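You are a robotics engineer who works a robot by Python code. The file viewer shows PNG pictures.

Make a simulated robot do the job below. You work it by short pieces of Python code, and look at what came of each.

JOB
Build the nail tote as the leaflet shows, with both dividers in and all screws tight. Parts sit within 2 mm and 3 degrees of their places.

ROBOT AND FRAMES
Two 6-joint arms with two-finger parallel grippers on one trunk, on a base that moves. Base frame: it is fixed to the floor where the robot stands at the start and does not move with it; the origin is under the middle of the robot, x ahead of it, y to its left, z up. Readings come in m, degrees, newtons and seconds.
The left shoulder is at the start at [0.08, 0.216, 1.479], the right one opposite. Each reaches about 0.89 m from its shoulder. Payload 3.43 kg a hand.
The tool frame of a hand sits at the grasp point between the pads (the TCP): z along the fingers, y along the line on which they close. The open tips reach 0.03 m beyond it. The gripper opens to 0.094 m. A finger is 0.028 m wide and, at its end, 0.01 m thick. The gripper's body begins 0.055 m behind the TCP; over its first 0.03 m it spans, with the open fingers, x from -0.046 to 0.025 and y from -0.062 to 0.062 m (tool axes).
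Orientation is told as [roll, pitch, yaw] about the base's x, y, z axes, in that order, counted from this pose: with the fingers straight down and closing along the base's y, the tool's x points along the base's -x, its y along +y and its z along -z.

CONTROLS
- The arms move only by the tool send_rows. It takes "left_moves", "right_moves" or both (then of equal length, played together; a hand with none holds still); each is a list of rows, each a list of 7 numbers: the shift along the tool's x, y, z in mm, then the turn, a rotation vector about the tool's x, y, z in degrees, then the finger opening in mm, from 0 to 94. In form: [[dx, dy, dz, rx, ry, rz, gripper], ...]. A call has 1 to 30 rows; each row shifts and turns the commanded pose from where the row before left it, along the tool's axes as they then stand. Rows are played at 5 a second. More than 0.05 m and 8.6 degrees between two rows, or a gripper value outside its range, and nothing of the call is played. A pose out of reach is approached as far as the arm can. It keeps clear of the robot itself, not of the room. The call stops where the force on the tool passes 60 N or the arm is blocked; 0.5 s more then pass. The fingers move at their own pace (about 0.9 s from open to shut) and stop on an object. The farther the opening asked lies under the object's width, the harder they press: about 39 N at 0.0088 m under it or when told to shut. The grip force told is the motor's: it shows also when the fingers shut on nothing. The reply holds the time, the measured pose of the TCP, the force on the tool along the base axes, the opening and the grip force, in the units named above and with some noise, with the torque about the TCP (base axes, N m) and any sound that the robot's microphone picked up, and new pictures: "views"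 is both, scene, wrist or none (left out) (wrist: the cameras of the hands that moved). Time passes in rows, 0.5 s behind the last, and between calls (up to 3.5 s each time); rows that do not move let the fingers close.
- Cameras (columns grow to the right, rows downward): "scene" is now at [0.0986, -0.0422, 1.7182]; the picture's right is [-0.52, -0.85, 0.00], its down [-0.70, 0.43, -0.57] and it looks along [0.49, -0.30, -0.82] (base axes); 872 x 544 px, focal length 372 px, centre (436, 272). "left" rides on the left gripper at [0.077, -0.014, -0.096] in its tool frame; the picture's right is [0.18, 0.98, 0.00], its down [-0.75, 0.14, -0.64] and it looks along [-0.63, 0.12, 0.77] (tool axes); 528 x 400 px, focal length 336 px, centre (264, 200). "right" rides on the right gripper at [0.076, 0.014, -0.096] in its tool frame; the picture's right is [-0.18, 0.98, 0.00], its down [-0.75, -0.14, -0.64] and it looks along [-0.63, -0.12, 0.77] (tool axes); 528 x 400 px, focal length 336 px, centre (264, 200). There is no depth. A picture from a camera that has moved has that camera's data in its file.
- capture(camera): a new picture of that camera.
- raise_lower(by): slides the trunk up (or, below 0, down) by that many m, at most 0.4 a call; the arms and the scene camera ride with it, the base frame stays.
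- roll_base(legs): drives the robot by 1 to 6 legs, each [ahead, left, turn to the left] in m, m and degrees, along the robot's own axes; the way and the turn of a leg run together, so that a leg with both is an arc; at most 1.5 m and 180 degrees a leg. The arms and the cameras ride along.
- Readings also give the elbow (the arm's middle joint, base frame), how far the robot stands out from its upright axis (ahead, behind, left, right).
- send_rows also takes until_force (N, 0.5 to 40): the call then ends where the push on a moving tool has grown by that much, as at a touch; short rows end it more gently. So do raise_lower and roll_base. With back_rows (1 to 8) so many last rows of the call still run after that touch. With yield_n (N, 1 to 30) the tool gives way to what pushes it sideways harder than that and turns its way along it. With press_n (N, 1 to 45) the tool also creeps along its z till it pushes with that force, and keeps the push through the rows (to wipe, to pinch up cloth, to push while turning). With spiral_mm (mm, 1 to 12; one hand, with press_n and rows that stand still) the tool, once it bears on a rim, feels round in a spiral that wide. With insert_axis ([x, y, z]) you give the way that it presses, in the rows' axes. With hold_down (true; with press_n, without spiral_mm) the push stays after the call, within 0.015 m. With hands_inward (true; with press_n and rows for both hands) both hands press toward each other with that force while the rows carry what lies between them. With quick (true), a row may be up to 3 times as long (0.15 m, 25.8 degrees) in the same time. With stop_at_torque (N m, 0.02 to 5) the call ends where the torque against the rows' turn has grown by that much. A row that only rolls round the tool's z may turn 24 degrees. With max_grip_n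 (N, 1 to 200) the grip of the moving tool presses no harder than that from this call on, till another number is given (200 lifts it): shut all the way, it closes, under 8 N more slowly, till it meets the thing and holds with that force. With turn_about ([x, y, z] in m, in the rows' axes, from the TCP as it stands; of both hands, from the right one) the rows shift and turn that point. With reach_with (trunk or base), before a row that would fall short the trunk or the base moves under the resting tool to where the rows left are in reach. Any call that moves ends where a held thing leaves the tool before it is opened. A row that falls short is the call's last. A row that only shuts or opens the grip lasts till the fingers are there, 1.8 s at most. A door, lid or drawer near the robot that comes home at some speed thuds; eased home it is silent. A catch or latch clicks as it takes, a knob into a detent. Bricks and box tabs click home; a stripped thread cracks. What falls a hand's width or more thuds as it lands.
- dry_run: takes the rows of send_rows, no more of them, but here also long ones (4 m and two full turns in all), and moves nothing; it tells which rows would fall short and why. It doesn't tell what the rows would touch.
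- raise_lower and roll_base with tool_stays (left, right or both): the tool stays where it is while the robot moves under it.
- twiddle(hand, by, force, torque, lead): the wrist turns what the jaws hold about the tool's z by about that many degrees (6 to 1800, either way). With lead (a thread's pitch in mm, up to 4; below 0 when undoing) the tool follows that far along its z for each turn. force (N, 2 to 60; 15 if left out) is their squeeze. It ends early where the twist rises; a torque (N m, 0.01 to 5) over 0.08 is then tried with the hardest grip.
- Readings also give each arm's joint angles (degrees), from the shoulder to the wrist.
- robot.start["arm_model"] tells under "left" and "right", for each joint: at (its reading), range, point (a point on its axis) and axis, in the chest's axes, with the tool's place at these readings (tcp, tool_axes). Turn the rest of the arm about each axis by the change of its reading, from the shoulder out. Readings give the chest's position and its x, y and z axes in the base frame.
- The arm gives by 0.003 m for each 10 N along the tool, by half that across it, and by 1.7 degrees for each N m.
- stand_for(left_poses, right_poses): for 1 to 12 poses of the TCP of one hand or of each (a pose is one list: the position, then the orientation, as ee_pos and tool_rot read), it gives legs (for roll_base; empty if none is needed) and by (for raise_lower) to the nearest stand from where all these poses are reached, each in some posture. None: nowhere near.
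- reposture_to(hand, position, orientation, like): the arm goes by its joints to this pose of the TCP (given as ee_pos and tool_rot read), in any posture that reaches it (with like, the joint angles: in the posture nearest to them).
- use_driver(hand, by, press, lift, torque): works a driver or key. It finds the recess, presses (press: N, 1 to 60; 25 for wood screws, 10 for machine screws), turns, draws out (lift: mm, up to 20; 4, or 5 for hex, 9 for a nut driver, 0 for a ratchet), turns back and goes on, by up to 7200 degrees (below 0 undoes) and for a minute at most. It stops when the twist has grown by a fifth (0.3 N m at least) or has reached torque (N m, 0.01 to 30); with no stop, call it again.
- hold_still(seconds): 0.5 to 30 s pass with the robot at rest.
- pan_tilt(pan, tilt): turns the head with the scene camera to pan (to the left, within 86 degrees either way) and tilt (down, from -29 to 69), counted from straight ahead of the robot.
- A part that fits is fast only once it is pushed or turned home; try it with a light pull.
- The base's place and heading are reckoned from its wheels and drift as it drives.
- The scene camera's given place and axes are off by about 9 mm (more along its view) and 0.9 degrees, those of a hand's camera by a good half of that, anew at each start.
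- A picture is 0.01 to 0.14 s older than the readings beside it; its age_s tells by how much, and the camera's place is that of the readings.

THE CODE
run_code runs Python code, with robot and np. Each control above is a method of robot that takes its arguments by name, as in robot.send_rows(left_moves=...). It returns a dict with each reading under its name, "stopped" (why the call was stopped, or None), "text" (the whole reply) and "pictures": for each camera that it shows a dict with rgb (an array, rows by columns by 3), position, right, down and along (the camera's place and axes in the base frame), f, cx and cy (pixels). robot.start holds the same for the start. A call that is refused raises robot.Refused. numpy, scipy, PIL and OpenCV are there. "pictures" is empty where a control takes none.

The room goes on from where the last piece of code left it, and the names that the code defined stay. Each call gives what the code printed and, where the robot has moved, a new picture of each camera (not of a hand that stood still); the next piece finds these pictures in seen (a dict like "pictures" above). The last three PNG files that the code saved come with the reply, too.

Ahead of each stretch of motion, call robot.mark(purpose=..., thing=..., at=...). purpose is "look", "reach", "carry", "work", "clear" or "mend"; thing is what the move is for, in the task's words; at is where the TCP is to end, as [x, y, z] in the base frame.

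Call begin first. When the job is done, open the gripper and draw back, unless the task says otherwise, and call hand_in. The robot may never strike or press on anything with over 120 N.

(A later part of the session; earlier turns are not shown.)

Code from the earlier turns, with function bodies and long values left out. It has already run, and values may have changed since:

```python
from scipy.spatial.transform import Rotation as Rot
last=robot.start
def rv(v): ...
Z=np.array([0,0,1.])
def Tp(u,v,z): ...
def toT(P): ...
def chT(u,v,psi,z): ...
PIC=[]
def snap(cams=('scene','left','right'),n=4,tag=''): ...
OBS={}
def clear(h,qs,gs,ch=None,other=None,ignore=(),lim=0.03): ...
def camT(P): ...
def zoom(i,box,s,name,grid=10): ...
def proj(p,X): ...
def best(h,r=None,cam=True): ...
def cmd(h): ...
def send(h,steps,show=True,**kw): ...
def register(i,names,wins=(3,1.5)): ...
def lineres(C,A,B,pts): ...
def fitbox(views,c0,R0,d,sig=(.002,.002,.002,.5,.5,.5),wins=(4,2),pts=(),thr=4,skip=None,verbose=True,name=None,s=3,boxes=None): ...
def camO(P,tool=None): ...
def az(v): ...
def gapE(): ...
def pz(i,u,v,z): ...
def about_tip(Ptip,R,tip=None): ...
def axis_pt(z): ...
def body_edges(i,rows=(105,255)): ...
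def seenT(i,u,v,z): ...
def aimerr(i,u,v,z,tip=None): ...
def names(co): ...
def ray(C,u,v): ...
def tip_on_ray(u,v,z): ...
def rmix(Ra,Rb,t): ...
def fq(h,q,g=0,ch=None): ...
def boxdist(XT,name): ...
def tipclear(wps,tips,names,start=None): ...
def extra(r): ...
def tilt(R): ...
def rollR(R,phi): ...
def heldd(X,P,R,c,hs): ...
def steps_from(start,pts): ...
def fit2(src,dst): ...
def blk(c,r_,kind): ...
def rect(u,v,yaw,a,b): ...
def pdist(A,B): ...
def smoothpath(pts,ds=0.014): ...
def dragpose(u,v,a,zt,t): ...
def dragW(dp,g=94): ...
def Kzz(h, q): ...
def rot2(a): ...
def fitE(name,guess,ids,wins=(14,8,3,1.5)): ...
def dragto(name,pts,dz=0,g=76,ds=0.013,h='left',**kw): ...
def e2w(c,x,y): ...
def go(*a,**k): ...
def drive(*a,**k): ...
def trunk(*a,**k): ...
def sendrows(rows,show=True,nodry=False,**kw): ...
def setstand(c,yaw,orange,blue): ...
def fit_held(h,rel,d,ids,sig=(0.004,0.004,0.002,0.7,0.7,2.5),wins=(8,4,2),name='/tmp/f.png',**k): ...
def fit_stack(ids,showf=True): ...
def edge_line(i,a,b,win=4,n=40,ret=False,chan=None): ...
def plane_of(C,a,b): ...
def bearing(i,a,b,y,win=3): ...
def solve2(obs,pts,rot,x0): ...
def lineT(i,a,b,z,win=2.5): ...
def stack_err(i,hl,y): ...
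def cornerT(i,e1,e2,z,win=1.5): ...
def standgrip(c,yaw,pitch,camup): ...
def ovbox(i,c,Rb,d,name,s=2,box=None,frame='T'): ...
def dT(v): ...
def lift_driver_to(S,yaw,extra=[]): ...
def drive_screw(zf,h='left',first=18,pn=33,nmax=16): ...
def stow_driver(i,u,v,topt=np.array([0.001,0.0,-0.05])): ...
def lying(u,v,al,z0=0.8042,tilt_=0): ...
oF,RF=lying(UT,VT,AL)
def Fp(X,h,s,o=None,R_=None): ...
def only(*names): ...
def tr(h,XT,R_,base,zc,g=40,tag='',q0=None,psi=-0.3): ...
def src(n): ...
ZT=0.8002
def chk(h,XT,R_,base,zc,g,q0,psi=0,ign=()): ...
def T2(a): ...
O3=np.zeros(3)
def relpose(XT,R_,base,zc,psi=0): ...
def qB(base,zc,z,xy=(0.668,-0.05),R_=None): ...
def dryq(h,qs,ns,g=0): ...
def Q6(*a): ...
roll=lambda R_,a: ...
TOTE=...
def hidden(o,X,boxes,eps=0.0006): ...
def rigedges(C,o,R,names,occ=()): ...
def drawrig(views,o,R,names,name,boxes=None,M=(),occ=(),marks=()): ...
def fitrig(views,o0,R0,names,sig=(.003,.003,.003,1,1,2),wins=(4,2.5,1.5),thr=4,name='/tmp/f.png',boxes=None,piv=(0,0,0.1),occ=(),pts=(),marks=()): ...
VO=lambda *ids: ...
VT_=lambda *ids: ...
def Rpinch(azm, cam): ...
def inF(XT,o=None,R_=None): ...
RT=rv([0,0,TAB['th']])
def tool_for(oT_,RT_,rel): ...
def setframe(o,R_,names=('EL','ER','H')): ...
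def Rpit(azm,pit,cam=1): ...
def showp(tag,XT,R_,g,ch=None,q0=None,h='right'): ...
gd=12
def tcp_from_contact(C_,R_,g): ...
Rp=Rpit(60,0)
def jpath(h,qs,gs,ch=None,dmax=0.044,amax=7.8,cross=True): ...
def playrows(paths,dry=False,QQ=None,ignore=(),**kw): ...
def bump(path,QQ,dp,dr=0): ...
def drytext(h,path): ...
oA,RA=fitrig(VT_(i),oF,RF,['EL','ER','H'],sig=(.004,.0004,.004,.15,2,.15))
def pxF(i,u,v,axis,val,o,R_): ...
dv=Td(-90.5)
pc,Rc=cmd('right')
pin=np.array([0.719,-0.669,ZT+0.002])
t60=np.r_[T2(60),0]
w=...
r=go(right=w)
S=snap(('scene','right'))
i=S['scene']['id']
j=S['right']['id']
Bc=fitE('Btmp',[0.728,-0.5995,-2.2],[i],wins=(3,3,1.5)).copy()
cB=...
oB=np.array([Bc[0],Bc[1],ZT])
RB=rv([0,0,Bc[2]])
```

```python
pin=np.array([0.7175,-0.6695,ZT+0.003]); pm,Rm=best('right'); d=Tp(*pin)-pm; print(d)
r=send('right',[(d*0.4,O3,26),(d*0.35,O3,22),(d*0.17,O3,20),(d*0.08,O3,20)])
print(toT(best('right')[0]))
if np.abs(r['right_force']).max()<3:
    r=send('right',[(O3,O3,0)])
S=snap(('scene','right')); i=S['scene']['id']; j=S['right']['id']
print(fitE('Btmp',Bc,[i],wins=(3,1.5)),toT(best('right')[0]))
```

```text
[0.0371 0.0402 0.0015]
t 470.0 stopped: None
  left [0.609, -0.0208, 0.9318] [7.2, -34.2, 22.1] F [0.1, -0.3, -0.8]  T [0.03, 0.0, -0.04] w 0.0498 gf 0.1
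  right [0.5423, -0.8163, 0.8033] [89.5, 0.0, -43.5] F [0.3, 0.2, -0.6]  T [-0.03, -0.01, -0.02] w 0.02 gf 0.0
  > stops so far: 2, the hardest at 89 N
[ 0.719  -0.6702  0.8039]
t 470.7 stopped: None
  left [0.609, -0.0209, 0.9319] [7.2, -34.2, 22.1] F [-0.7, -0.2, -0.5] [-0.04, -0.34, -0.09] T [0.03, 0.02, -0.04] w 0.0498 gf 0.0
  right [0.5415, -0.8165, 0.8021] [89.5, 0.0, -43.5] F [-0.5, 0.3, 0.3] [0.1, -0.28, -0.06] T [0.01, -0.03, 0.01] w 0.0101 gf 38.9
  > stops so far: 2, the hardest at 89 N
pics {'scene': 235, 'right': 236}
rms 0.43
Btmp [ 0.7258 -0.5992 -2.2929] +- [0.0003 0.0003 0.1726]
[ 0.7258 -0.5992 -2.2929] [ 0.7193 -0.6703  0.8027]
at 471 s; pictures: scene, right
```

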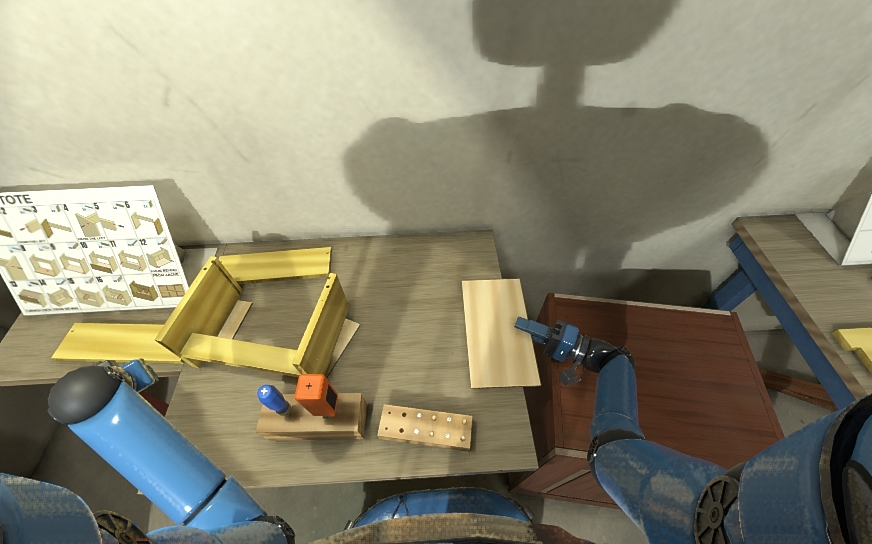

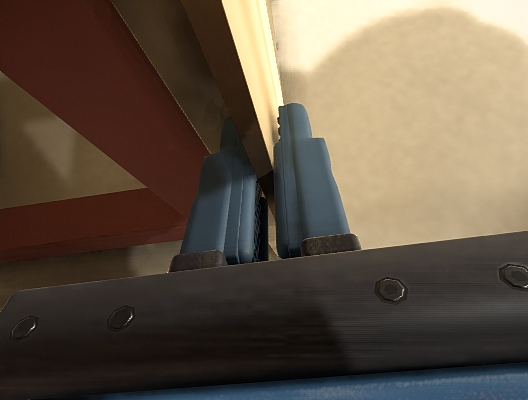

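```python
p,R=best('right'); TB=0.0055
cBo=Tp(0.7258,-0.5992,0); cBo[2]=p[2]; RBo=RT@rv([0,0,-2.29])
relB=(R.T@(cBo-p),R.T@RBo); print(relB)
B_pts=[relB[0]+relB[1]@[x,y,0] for x in np.linspace(-0.14,0.14,5) for y in (-0.075,0,0.075)]
OBS.pop('B',None)
BS=(0.24,-0.18)
# panel axes when inserted: long -> frame X, width -> down
RBin=np.column_stack([RA[:,0],RA[:,1],RA[:,2]])
def Bpose(dz,ds=0,dX=0,R_=None):
    """tool pose with the panel's lower edge dz above the ends' tops"""
    R_=RBin if R_ is None else R_
    low=oA+RA@np.array([dX,-0.07-dz,0.015+ds]); return tool_for(low-R_[:,1]*0.075,R_,relB)
chI=chT(*BS,0,1.503)
for dz in (0.03,0.004,-0.07,-0.144):
    P_,R_=Bpose(dz); showp('ins %.3f'%dz,toT(P_),R_,10,chI,Q6(-20,30,60,20,-90,0))
for t in np.linspace(0,1,5):
    ch=chT(0.216+(BS[0]-0.216)*t,-0.428+(BS[1]+0.428)*t,0,1.503)
    print(round(t,2),clear('right',[np.array(last['right_joint angles'])],[10],ch,lim=0.06),clear('left',[np.array(last['left_joint angles'])],[50],ch,lim=0.06))
print(tipclear([(p+Z*0.167,R,0),(p+Z*0.167+Tp(0.024,0.248,0)-Tp(0,0,0),R,0)],B_pts,['orange','f_ER','sblock'],start=(p,R)))
```

```text
(array([0.0301, 0.0005, 0.0647]), array([[-0.886 ,  0.4637, -0.0009],
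       [ 0.0028,  0.0074,  1.    ],
       [ 0.4637,  0.8859, -0.0079]]))
ins 0.030 (array([-23.,  32.,  80.,  21., -94., -48.]), 21, {})
ins 0.004 (array([-23.,  31.,  77.,  21., -90., -49.]), 25, {})
ins -0.070 (array([-23.,  30.,  66.,  22., -79., -54.]), 36, {})
ins -0.144 (array([-23.,  32.,  48.,  24., -65., -60.]), 46, {'f_ER': (0.033, 'cam', 0)})
0.0 {} {}
0.25 {} {}
0.5 {} {}
0.75 {} {}
1.0 {} {}
(np.float64(0.045587937724585824), 'f_ER', array([ 0.823, -0.279,  0.97 ]))
at 471 s; pictures: none, as the robot has not moved
```

```python
robot.mark(purpose='carry',thing='bottom panel',at=list(map(float,Bpose(-0.144)[0])))
r=trunk(0.1665)
r=drive(BS[0],BS[1],0)
S=snap(); i=S['scene']['id']; register(i,['S1','S2'])
print('base',toT(last['chest position']), 'R',toT(best('right')[0]))
oA,RA=fitrig(VT_(i),oA,RA,['EL','ER','H'],sig=(.004,.0004,.004,.15,1,.15))
print(oA,inF(oA),Rot.from_matrix(RF.T@RA).as_rotvec(degrees=True))
p,R=best('right')
cb,Rb=fitbox(VO(i,S['right']['id']),p+R@relB[0],R@relB[1],(0.28,0.15,TB),sig=(.002,.002,.001,1,1,1),name='/tmp/g.png')
```

```text
t 473.3 stopped: None
  left [0.6087, -0.0215, 1.0987] [7.2, -34.2, 22.1] F [0.9, -0.6, 0.1]  T [0.01, 0.02, 0.04] w 0.0498 gf 0.2
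  right [0.543, -0.8164, 0.9699] [89.6, 0.2, -43.6] F [-0.1, -0.1, -2.2]  T [-0.11, 0.05, -0.01] w 0.01 gf 38.9
  > stops so far: 2, the hardest at 89 N
chest [ 0.2174 -0.4283  1.5006]
t 475.8 stopped: None
  left [0.685, 0.2217, 1.0982] [7.1, -34.2, 22.8] F [-0.8, 0.6, -0.5]  T [0.01, 0.03, 0.01] w 0.0498 gf 0.0
  right [0.6267, -0.5739, 0.9701] [89.6, 0.1, -43.0] F [-0.4, 0.7, -2.4]  T [-0.15, 0.04, -0.01] w 0.01 gf 39.2
  > stops so far: 2, the hardest at 89 N
base [ 0.2407 -0.1769  1.5016] 0.35960130908575216
pics {'scene': 237, 'left': 238, 'right': 239}
rms 0.26
st12 [ 0.0039 -0.0012 -0.3077] +- [0.0003 0.0011 0.0723]
base [ 0.2409 -0.1775  1.5016] R [ 0.7457 -0.4157  0.9693]
edges [14] rms 0.38 shift mm/deg [-0.4  -0.09  0.46  0.   -0.   -0.01] +- [0.25 0.38 0.31 0.14 0.13 0.12]
[ 0.8496 -0.0975  0.8744] [ 0.0011 -0.0002 -0.0008] [ 0.0046 -0.7756 -0.0299]
edges [6, 2] rms 0.94 shift mm/deg [ 0.04 -0.96 -1.08 -0.18  0.51  0.3 ] +- [0.49 0.3  0.66 0.52 0.13 0.2 ]
at 476 s; pictures: scene, right, left, f.png, g.png
```

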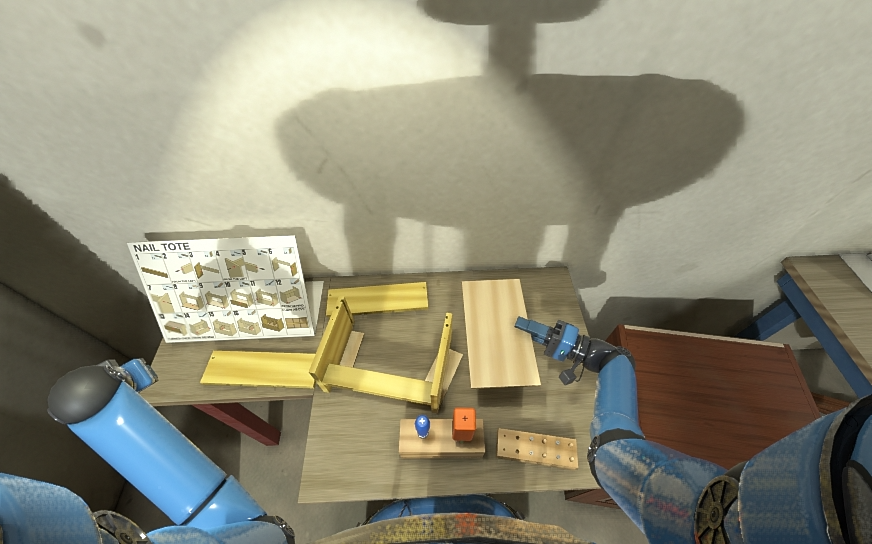

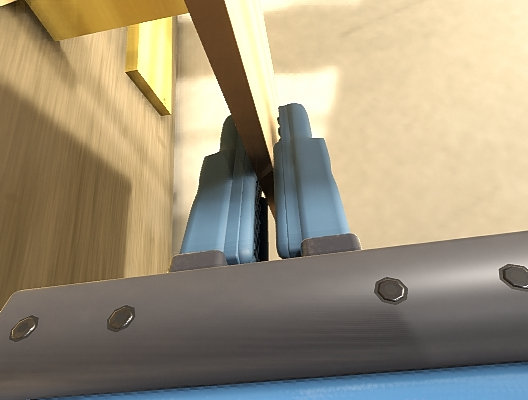

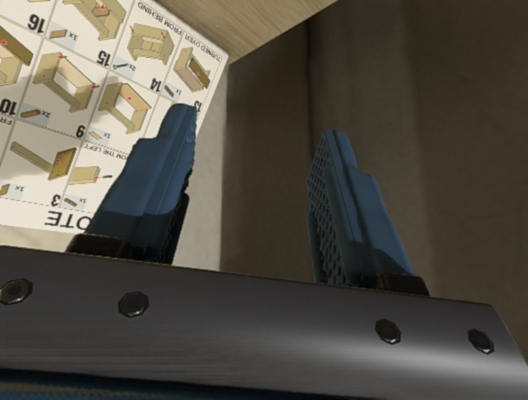

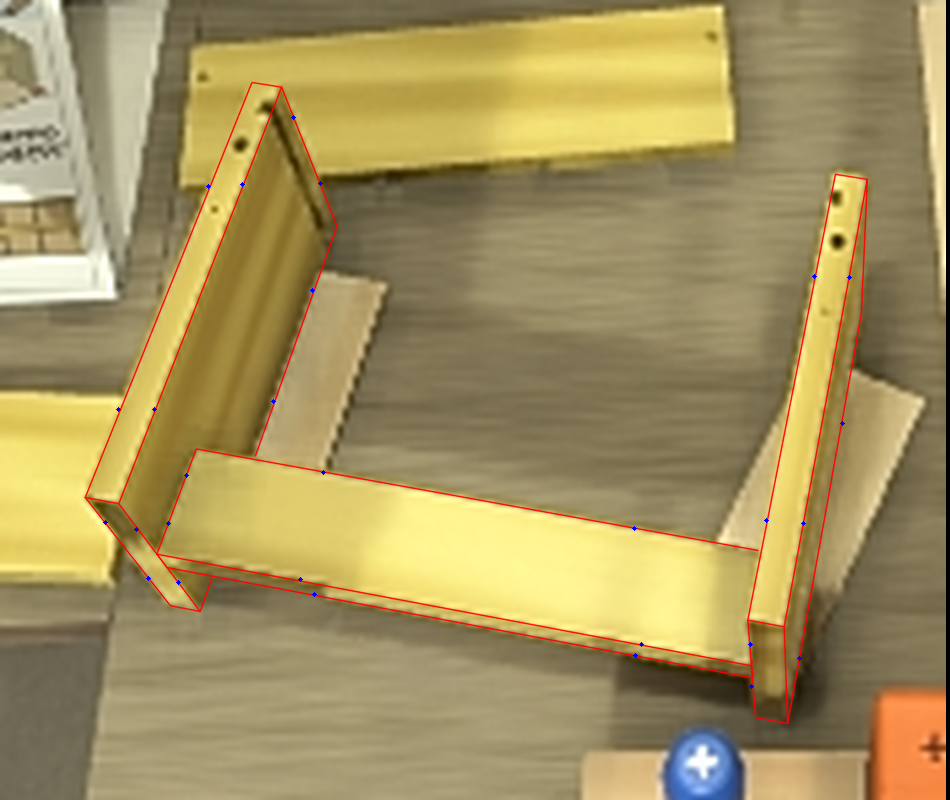

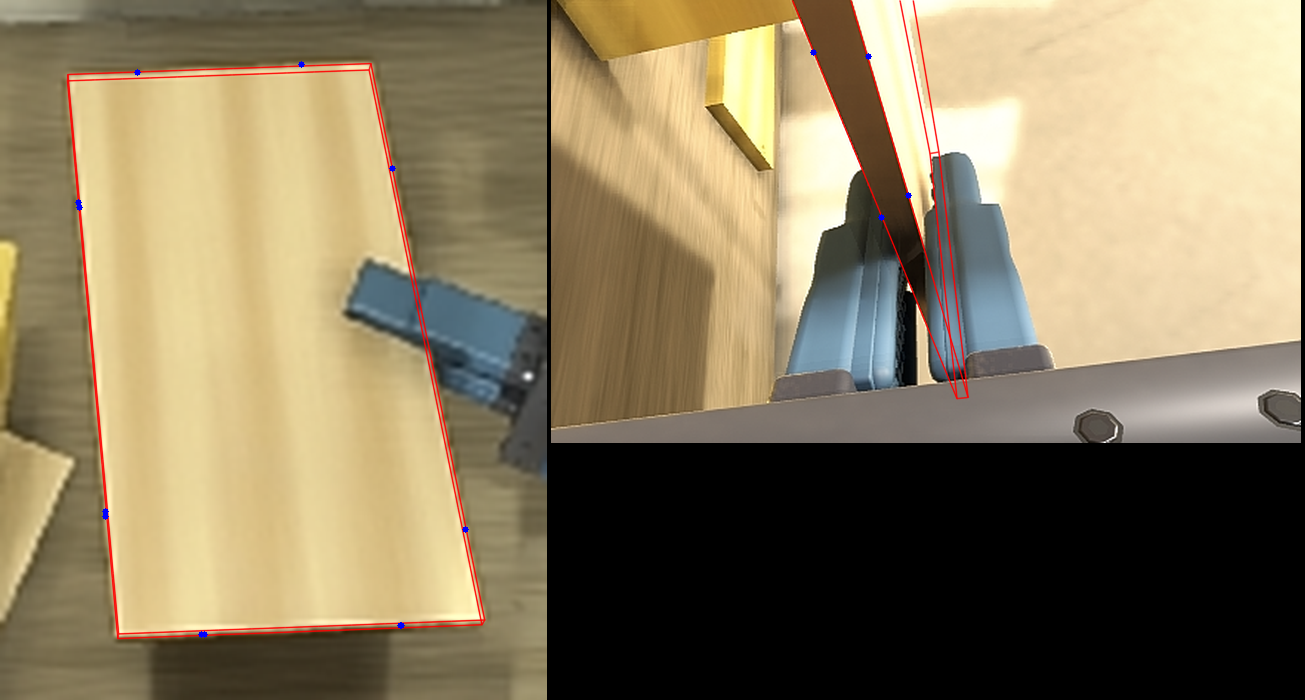

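```python
TB=0.006; TOTE['B']=(np.array([0,0,0.015]),np.array([0.28,0.15,TB])); setframe(oA,RA)
RBin=RA.copy()
Ph,Rh=Bpose(0.006); pc,Rc=cmd('right')
w=[(Tp(0.765,-0.37,1.075),rmix(Rc,Rh,0.25),0),(Tp(0.80,-0.22,1.15),rmix(Rc,Rh,0.68),0),(Ph+Z*0.03,Rh,0),(Ph,Rh,0)]
P_=go(right=w,dry=True)['right']
B_pts=[relB[0]+relB[1]@[x,y,0] for x in np.linspace(-0.14,0.14,15) for y in (-0.075,0,0.075)]
for n in ('wall','f_ER','f_EL','orange','leaf'): print(tipclear(P_[:-2],B_pts,[n],start=(pc,Rc)))
```

```text
right rows 18 min margin 14.1 max step 9.2 end [-22.  31.   0.  78.  22. -91. -49.]
every row is in reach
(np.float64(0.14055799500372715), 'wall', array([ 0.901, -0.32 ,  1.114]))
(np.float64(0.03305303501354856), 'f_ER', array([ 0.775, -0.239,  0.977]))
(np.float64(0.05106573649023285), 'f_EL', array([0.863, 0.028, 0.995]))
(np.float64(0.04368614787896328), 'orange', array([ 0.608, -0.265,  0.984]))
(np.float64(0.11237138528867788), 'leaf', array([0.863, 0.028, 0.995]))
at 476 s; pictures: scene
```

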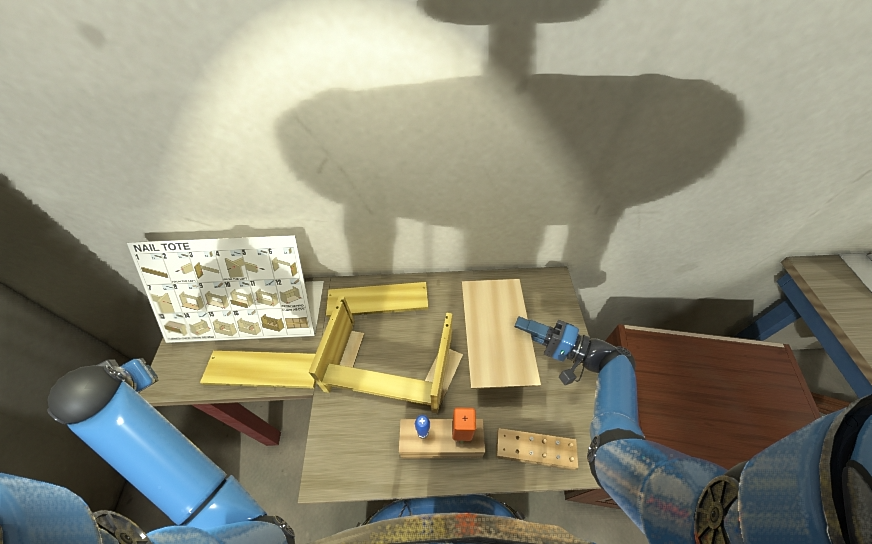

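```python
r=go(right=w)
S=snap(('scene','right'),n=8); i=S['scene']['id']; j=S['right']['id']
zoom(i,(310,240,480,350),8,'/tmp/a.png',False)
zoom(j,(200,20,340,140),7,'/tmp/b.png',False)
```

```text
right rows 18 min margin 14.1 max step 9.2 end [-22.  31.   0.  78.  22. -91. -49.]
t 480.6 stopped: None
  left [0.6834, 0.2216, 1.1] [7.2, -34.2, 22.7] F [-0.4, -1.0, -0.9]  T [0.0, -0.04, -0.01] w 0.0498 gf 0.0
  right [0.7849, -0.2851, 1.0968] [-0.1, -28.0, 62.1] F [0.0, 0.1, -2.3]  T [-0.01, 0.0, -0.03] w 0.01 gf 38.5
  > stops so far: 2, the hardest at 89 N
   right T [ 0.8333 -0.099   1.0966] err mm [-1.4 -1.5 -0.1] deg 0.50
pics {'scene': 240, 'right': 241}
at 481 s; pictures: scene, right, a.png, b.png
```

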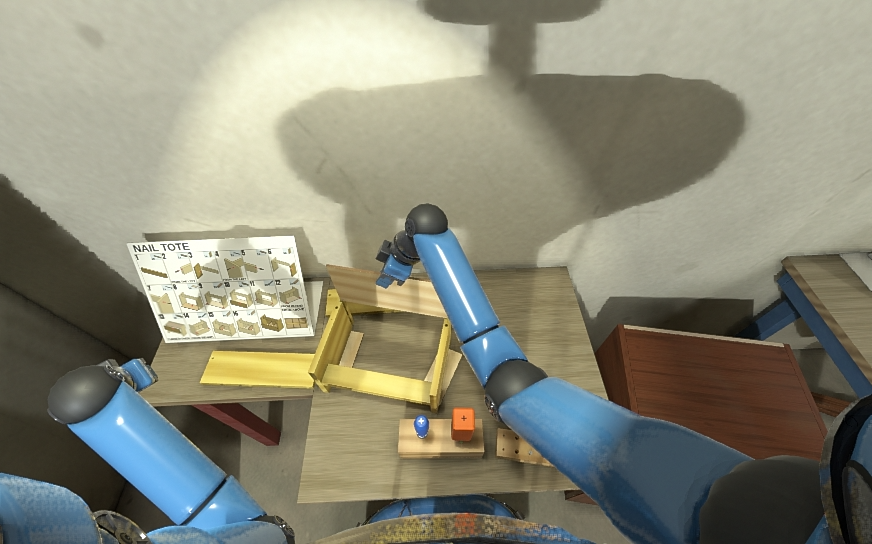

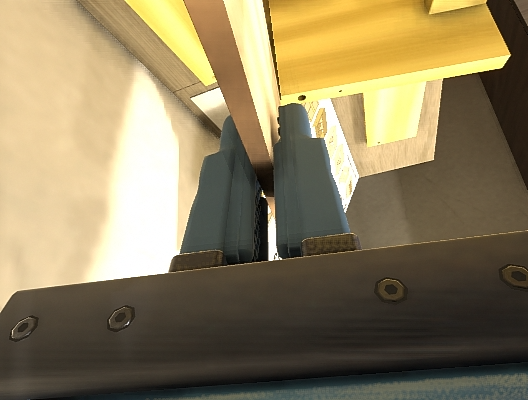

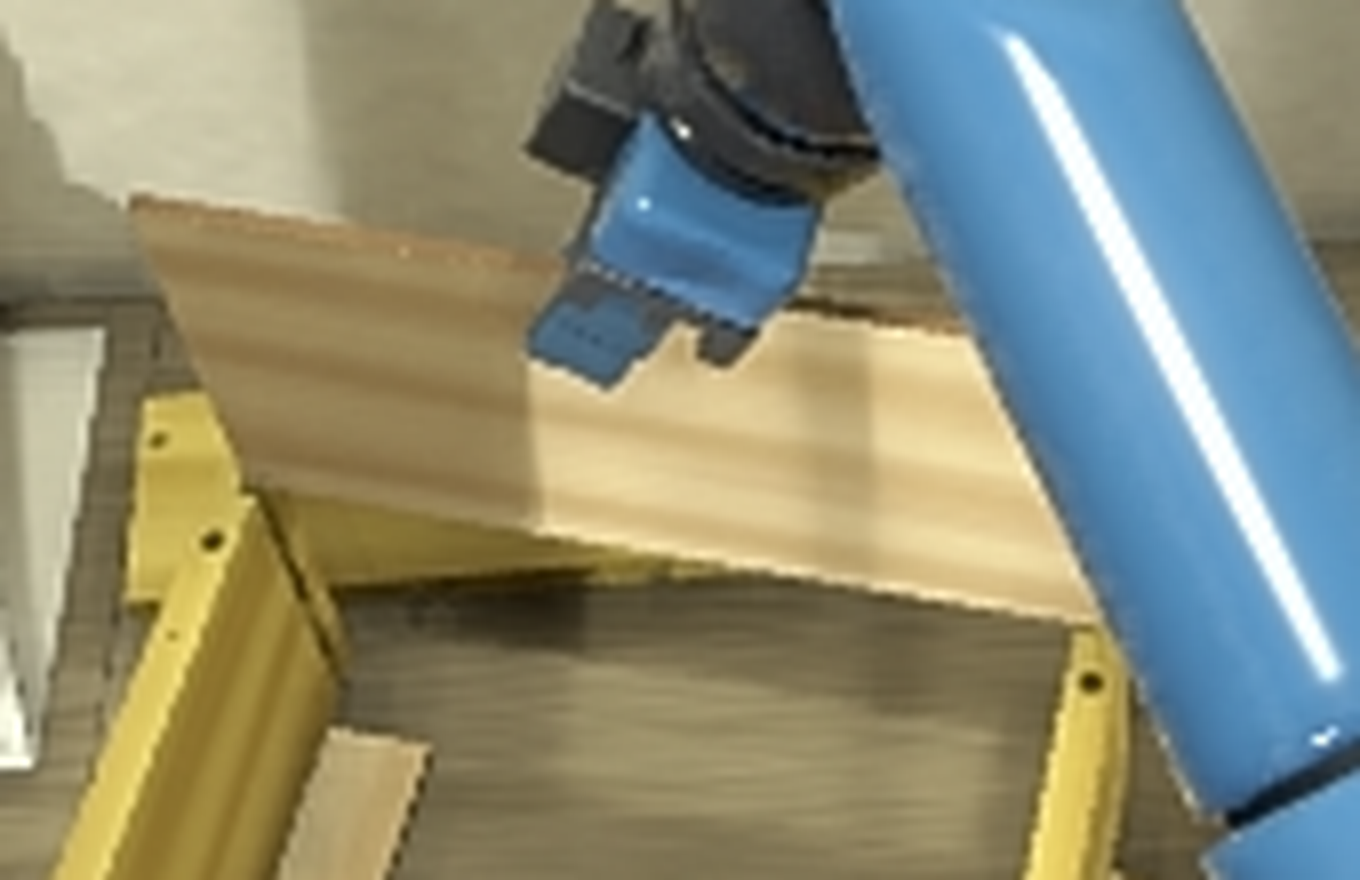

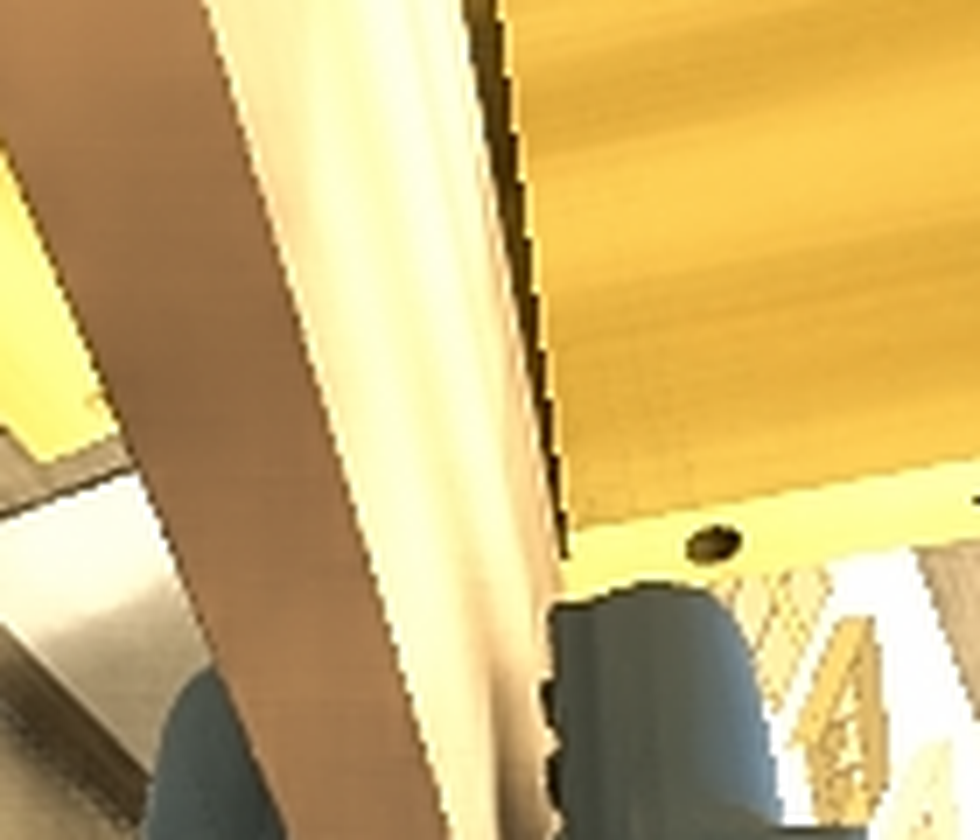

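```python
def Fline(i,a,b,axis,val,o,R_,win=2.5):
    A,B_,s_,n_=edge_line(i,a,b,win=win); return (pxF(i,*A,axis,val,o,R_)*1000).round(1),(pxF(i,*B_,axis,val,o,R_)*1000).round(1),s_,n_
def spot(i,u,v,r=4,dark=True):
    im=np.asarray(PIC[i].get('mean',PIC[i]['rgb']),float)[...,:2].mean(2)
    for it in range(3):
        x0,y0=int(round(u)),int(round(v)); sub=im[y0-r:y0+r+1,x0-r:x0+r+1]; yy,xx=np.mgrid[y0-r:y0+r+1,x0-r:x0+r+1]
        m=(xx-u)**2+(yy-v)**2<=r*r; bg=np.percentile(sub[m],75 if dark else 25); wgt=np.maximum((bg-sub) if dark else (sub-bg),0)*m; wgt=np.maximum(wgt-0.25*wgt.max(),0)
        u,v=(wgt*xx).sum()/wgt.sum(),(wgt*yy).sum()/wgt.sum()
    return u,v
# frame as the hand camera sees it
hd=spot(j,302,97.5,5); print('dowel hole',hd,(pxF(j,*hd,1,-0.07,oA,RA)*1000).round(1))
oH,RH=fitrig(VT_(j),oA,RA,['EL'],sig=(.003,.003,.003,.3,.3,.3),occ=('H',),pts=[(0,(0.1425,-0.07,0.0365),*hd)],name='/tmp/f.png',boxes=[(200,0,528,160)])
print('hole',(pxF(j,*hd,1,-0.07,oH,RH)*1000).round(1))
print('groove near edge',Fline(j,(271,10),(279,80),0,0.135,oH,RH,win=2))
p,R=best('right'); cb=toT(p+R@relB[0]); Rb=RT.T@R@relB[1]
print('B by the arm: corners',[(inF(cb+Rb@[x,0.075,0.003],oA,RA)*1000).round(1) for x in (-.14,.14)])
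zoom(j,(240,0,300,110),9,'/tmp/b.png',False)
```

```text
dowel hole (np.float64(301.72771897530293), np.float64(97.30543916164088)) [142.9 -70.   33.6]
edges [4] rms 0.49 shift mm/deg [-1.01 -1.43 -2.73 -0.01  0.05 -0.13] +- [0.78 0.85 0.56 0.2  0.23 0.27]
hole [141.9 -70.   36.4]
groove near edge (array([135. ,  40.1,  16.9]), array([135. , -51.6,  17.5]), 0.17, 40)
B by the arm: corners [array([-141.2,  -75.2,   19.1]), array([138.8, -76.8,  19.4])]
at 481 s; pictures: f.png, b.png
```

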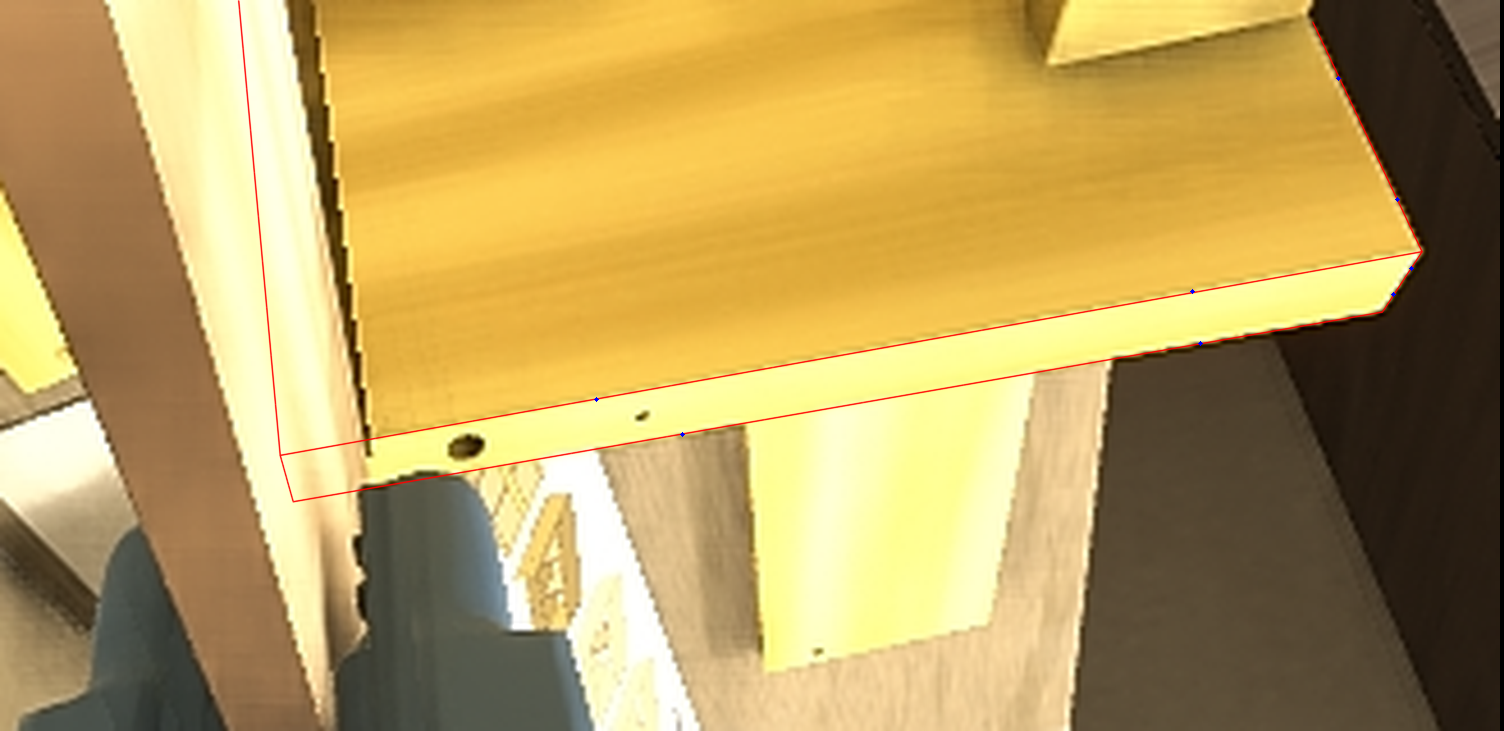

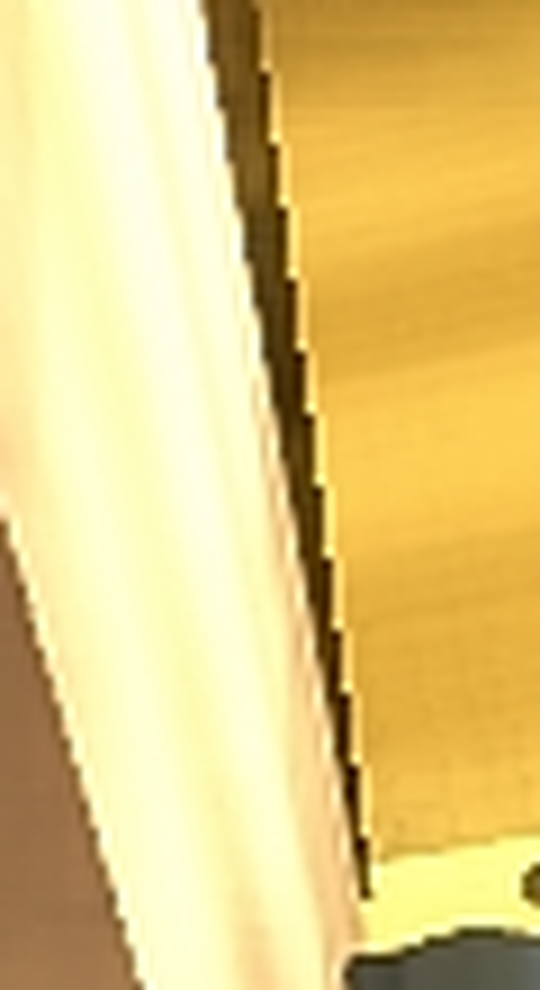

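```python
print('hand: B lower edge',Fline(j,(263,4),(273,62),1,-0.0765,oH,RH,win=2), Fline(j,(263,4),(277,85),1,-0.0765,oH,RH,win=1.5))
print('corner',(pxF(j,280.2,104,1,-0.0765,oH,RH)*1000).round(1), 'groove floor',(pxF(j,281,99,1,-0.07,oH,RH)*1000).round(1))
for ii,uvs in ((237,None),(i,None)):
    for X in (0.1425,-0.1425):
        uv=proj(camT(PIC[ii]),oA+RA@[X,-0.07,0.0365]); s_=spot(ii,*uv,3); print(ii,'dowel hole',(pxF(ii,*s_,1,-0.07,oA,RA)*1000).round(1))
for X in (0.138,-0.138):
    uv=proj(camT(PIC[237]),oA+RA@[X,-0.07,0.015]); s_=spot(237,*uv,2); print('groove',(pxF(237,*s_,1,-0.07,oA,RA)*1000).round(1))
for Y in (-0.075,-0.077):
    print('scene: B lower edge',Y,Fline(i,(350,302),(372,305),1,Y,oA,RA,win=2),Fline(i,(402,311),(442,317),1,Y,oA,RA,win=2))
print('scene: B left edge',Fline(i,(327,268),(339,297),2,0.018,oA,RA,win=2))
print('scene: B top edge',Fline(i,(329,264.5),(352,267),2,0.012,oA,RA,win=1.5))
```

```text
hand: B lower edge (array([ 38.2, -76.5,  18.1]), array([ 87.1, -76.5,  17.5]), 0.11, 40) (array([ 38.2, -76.5,  18.1]), array([112.7, -76.5,  17.1]), 0.1, 40)
corner [137.7 -76.5  16.5] groove floor [139.2 -70.   17.7]
237 dowel hole [144.9 -70.   33.3]
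237 dowel hole [-141.2  -70.    33.3]
240 dowel hole [145. -70.  33.]
240 dowel hole [-141.2  -70.    33. ]
groove [135.3 -70.   14.1]
groove [-136.1  -70.    10.9]
scene: B lower edge -0.075 (array([113.1, -75. ,  12.8]), array([ 53.9, -75. ,  14.5]), 0.07, 40) (array([-25.6, -75. ,  15.4]), array([-128.3,  -75. ,   16.2]), 0.08, 40)
scene: B lower edge -0.077 (array([112.3, -77. ,  13.9]), array([ 53.3, -77. ,  15.6]), 0.07, 40) (array([-26. , -77. ,  16.5]), array([-128.5,  -77. ,   17.3]), 0.08, 40)
scene: B left edge (array([ 137.3, -219.5,   18. ]), array([136.1, -97.9,  18. ]), 0.1, 35)
scene: B top edge (array([ 130.3, -229.2,   12. ]), array([  76.6, -228.3,   12. ]), 0.1, 40)
at 481 s; pictures: none, as the robot has not moved
```

```python
o_=oA.copy(); o_[2]=ZT+0.006+0.07
R_=rv([0,0,np.degrees(np.arctan2(RA[1,0],RA[0,0]))-np.degrees(np.arctan2(RF[1,0],RF[0,0]))])@RF
pts=[]
for k,ii in enumerate((237,)):
    for X in (0.1425,-0.1425):
        uv=proj(camT(PIC[ii]),oA+RA@[X,-0.07,0.034]); pts.append((k,(X,-0.07,0.036),*spot(ii,*uv,3)))
oA,RA=fitrig(VT_(237),o_,R_,['EL','ER','H'],sig=(.004,.0002,.004,.05,1,.05),pts=pts,name=None); setframe(oA,RA)
print(oA,Rot.from_matrix(RF.T@RA).as_rotvec(degrees=True))
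for X in (0.1425,-0.1425):
    uv=proj(camT(PIC[i]),oA+RA@[X,-0.07,0.036]); s_=spot(i,*uv,3); print('dowel hole',(pxF(i,*s_,1,-0.07,oA,RA)*1000).round(1))
print('B by the arm: corners',[(inF(cb+Rb@[x,0.075,0.003],oA,RA)*1000).round(1) for x in (-.14,.14)])
print('scene: B lower edge',Fline(i,(350,302),(372,305),1,-0.074,oA,RA,win=2),Fline(i,(402,311),(442,317),1,-0.074,oA,RA,win=2))
print('scene: B left edge',Fline(i,(327,268),(339,297),2,0.018,oA,RA,win=2))
print('hand: hole',(pxF(j,*hd,1,-0.07,oA,RA)*1000).round(1),'corner',(pxF(j,280.2,104,1,-0.0745,oA,RA)*1000).round(1),'floor',(pxF(j,281,99.7,1,-0.07,oA,RA)*1000).round(1))
print('hand: B lower edge',Fline(j,(263,4),(277,85),1,-0.0745,oA,RA,win=1.5),'groove near edge',Fline(j,(271,10),(279,80),0,0.135,oA,RA,win=2))
print('hand: end inner top edge',Fline(j,(310,91),(490,58),1,-0.07,oA,RA,win=2))
```

```text
edges [15] rms 0.68 shift mm/deg [-0.31 -0.    0.35 -0.   -0.02  0.01] +- [0.22 0.2  0.29 0.05 0.12 0.05]
[ 0.8492 -0.0977  0.8762] [-0.0022 -0.8002  0.0074]
dowel hole [144.6 -70.   33.4]
dowel hole [-141.2  -70.    33.7]
B by the arm: corners [array([-141. ,  -73.3,   18.8]), array([139. , -75.1,  19. ])]
scene: B lower edge (array([113. , -74. ,  12.7]), array([ 53.9, -74. ,  14.5]), 0.07, 40) (array([-25.5, -74. ,  15.5]), array([-128.2,  -74. ,   16.4]), 0.08, 40)
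scene: B left edge (array([ 137.1, -218.5,   18. ]), array([136. , -96.9,  18. ]), 0.1, 35)
hand: hole [141.  -70.   33.1] corner [139.3 -74.5  13.1] floor [139.2 -70.   14.3]
hand: B lower edge (array([ 38.6, -74.5,  14.9]), array([114. , -74.5,  13.8]), 0.1, 40) groove near edge (array([135. ,  40.9,  13.6]), array([135. , -50.8,  14.2]), 0.17, 40)
hand: end inner top edge (array([133.5, -70. ,  40.9]), array([133.3, -70. , 190.2]), 0.11, 40)
at 481 s; pictures: none, as the robot has not moved
```

```python
def wF(v): return RT@RA@np.asarray(v,float)      # frame vector -> odometry axes
def Bmove(start,dX=0,dY=0,ds=0,tilt=0,yaw=0,lean=0,at=0.0):
    """move the held panel about a point of its lower edge; tilt>0 lowers the left corner, yaw>0 brings the left corner toward the robot"""
    p,R=start; piv=p+R@(relB[0]+relB[1]@[at,0.075,0]); dR=rv(wF([lean,-yaw,tilt]))
    return piv+wF([dX,dY,ds])+dR@(p-piv),dR@R
def Bcorn(pr=None):
    p,R=pr or best('right'); return [(inF(toT(p+R@(relB[0]+relB[1]@[x,0.075,0.003])),oA,RA)*1000).round(1) for x in (.14,-.14)]
st=cmd('right'); print(Bcorn(st),Bcorn())
t1=Bmove(st,dX=0.0002,dY=-0.0005,ds=-0.0005,tilt=1.15,yaw=0.5); print(Bcorn(t1))
pts=[(*t1,0)]+[(t1[0]-Z*z,t1[1],0) for z in (0.002,0.004,0.006,0.008,0.011,0.015)]
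robot.mark(purpose='work',thing='bottom panel',at=list(map(float,Bpose(-0.145)[0])))
r=send('right',steps_from(st,pts),until_force=2.5)
print(Bcorn())
S=snap(('scene','right'),n=8); i=S['scene']['id']; j=S['right']['id']
zoom(i,(310,240,480,350),8,'/tmp/a.png',False); zoom(j,(240,0,330,110),9,'/tmp/b.png',False)
```

```text
[array([140.2, -74.3,  17.6]), array([-139.8,  -74.1,   17.7])] [array([139.1, -75.1,  18.3]), array([-140.9,  -73.3,   19.5])]
[array([140.4, -72. ,  18.3]), array([-139.6,  -77.4,   16. ])]
t 482.5 stopped: stopped in row 7 (right hand): the force on the tool changed by as much as was asked; the commanded pose now lies on the row's line, as far along as the tool got
  left [0.6836, 0.2215, 1.0999] [7.2, -34.2, 22.7] F [-0.1, 0.3, -0.3]  T [-0.02, -0.01, 0.0] w 0.0498 gf 0.0
  right [0.7865, -0.2843, 1.0889] [-0.3, -26.5, 63.1] F [0.9, -1.2, -1.6]  T [0.01, -0.01, 0.02] w 0.01 gf 38.7
  > stops so far: 2, the hardest at 89 N
  > stopped in row 7 (right hand): the force on the tool changed by as much as was asked; the commanded pose now lies on the row's line, as far along as the tool got
[array([137.5, -63.8,  19.1]), array([-142.4,  -69.1,   16.1])]
pics {'scene': 242, 'right': 243}
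at 483 s; pictures: scene, right, a.png, b.png
```

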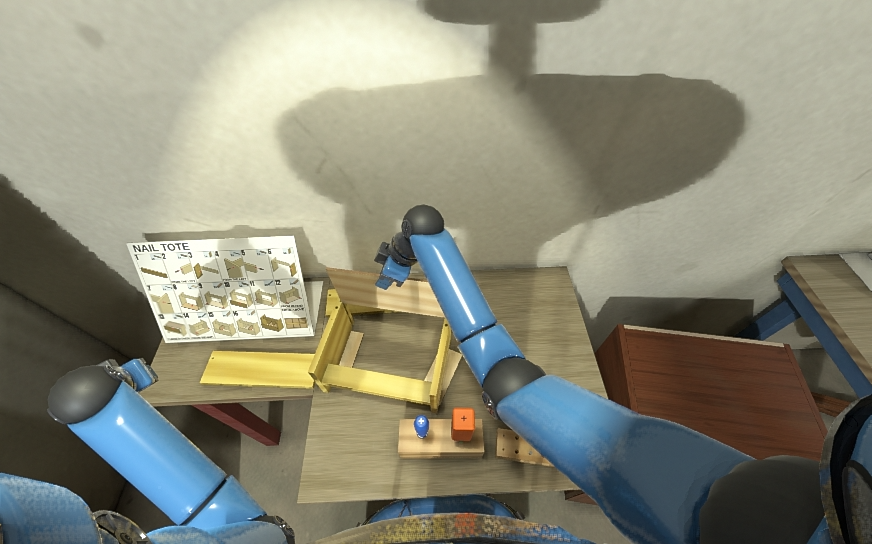

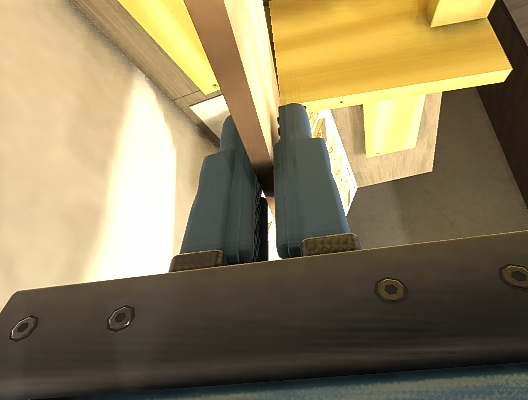

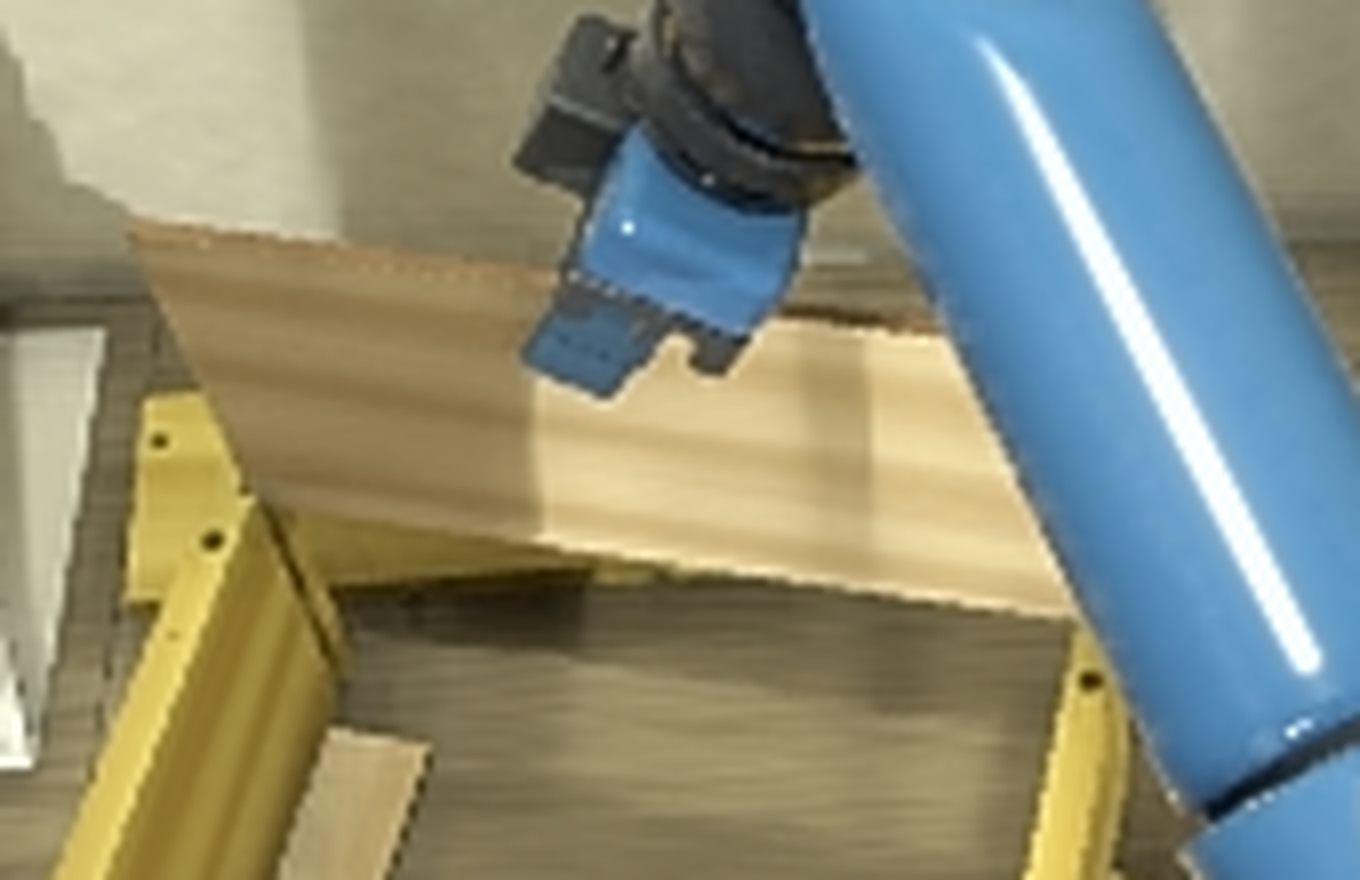

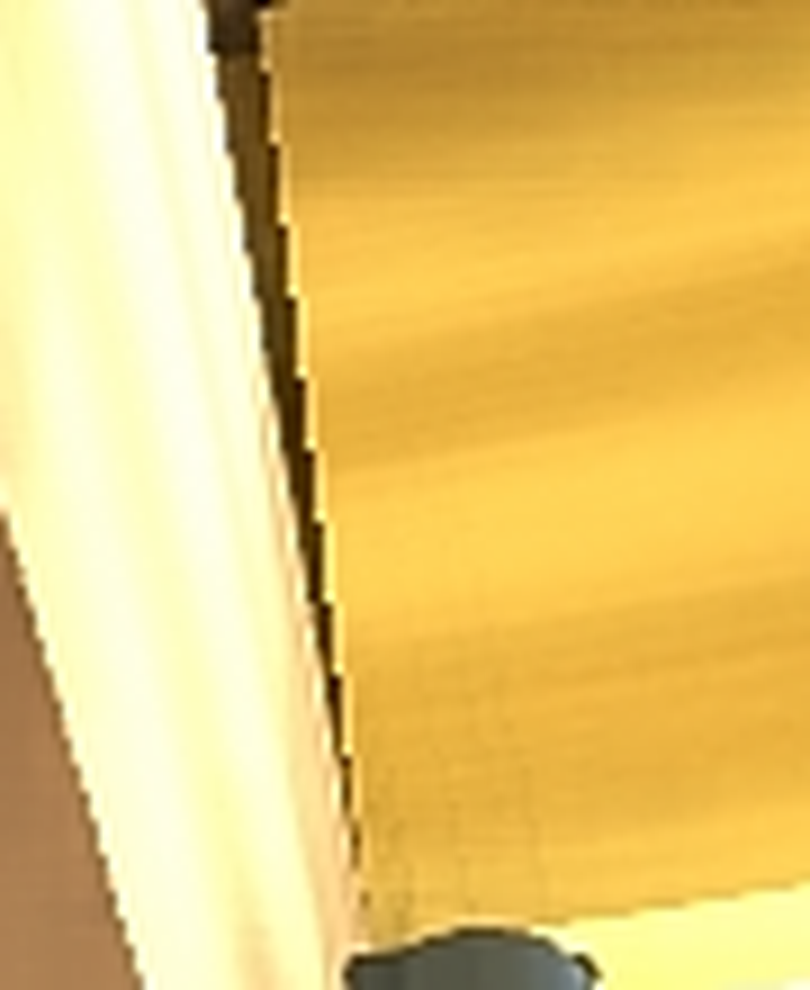

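```python
print([Bcorn() for k in range(2)])
for X in (0.1425,-0.1425):
    uv=proj(camT(PIC[i]),oA+RA@[X,-0.07,0.034]); s_=spot(i,*uv,3); print('dowel hole',(pxF(i,*s_,1,-0.07,oA,RA)*1000).round(1))
print('scene: B lower edge',Fline(i,(350,304),(372,307),1,-0.066,oA,RA,win=2),Fline(i,(402,311),(420,314),1,-0.068,oA,RA,win=2),Fline(i,(422,314),(441,317),1,-0.0695,oA,RA,win=2))
print('scene: B left edge',Fline(i,(327,271),(339,297),2,0.0146,oA,RA,win=2))
# the right end's inner edge and groove in the earlier free view
for ii in (237,):
    zoom(ii,(438,308,458,330),30,'/tmp/a.png',False)
zoom(i,(428,308,458,330),30,'/tmp/b.png',False)
print('hand: end inner top edge',Fline(j,(312,101),(490,70),1,-0.07,oA,RA,win=3),'groove near edge',Fline(j,(271,10),(279,80),0,0.1335,oA,RA,win=2))
print('hand: B lower edge',Fline(j,(263,4),(277,85),1,-0.066,oA,RA,win=1.5))
```

```text
[[array([137.5, -63.8,  19.1]), array([-142.4,  -69.1,   16.1])], [array([137.5, -63.8,  19.1]), array([-142.4,  -69.1,   16.1])]]
dowel hole [144.2 -70.   33.2]
dowel hole [-141.1  -70.    33. ]
scene: B lower edge (array([114. , -66. ,  14.6]), array([ 55. , -66. ,  14.2]), 0.09, 40) (array([-24.5, -68. ,  14.4]), array([-71.3, -68. ,  13.5]), 0.09, 40) (array([-76.6, -69.5,  14.3]), array([-125.2,  -69.5,   13.3]), 0.09, 40)
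scene: B left edge (array([ 142.7, -201.2,   14.6]), array([139. , -90.5,  14.6]), 0.09, 36)
hand: end inner top edge (array([133.6, -70. ,  43.6]), array([133.6, -70. , 190.7]), 0.11, 40) groove near edge (array([133.5,  53.9,  15.5]), array([133.5, -40.5,  15.8]), 0.12, 40)
hand: B lower edge (array([ 38.2, -66. ,  15.7]), array([111.6, -66. ,  15.8]), 0.12, 39)
at 483 s; pictures: a.png, b.png
```

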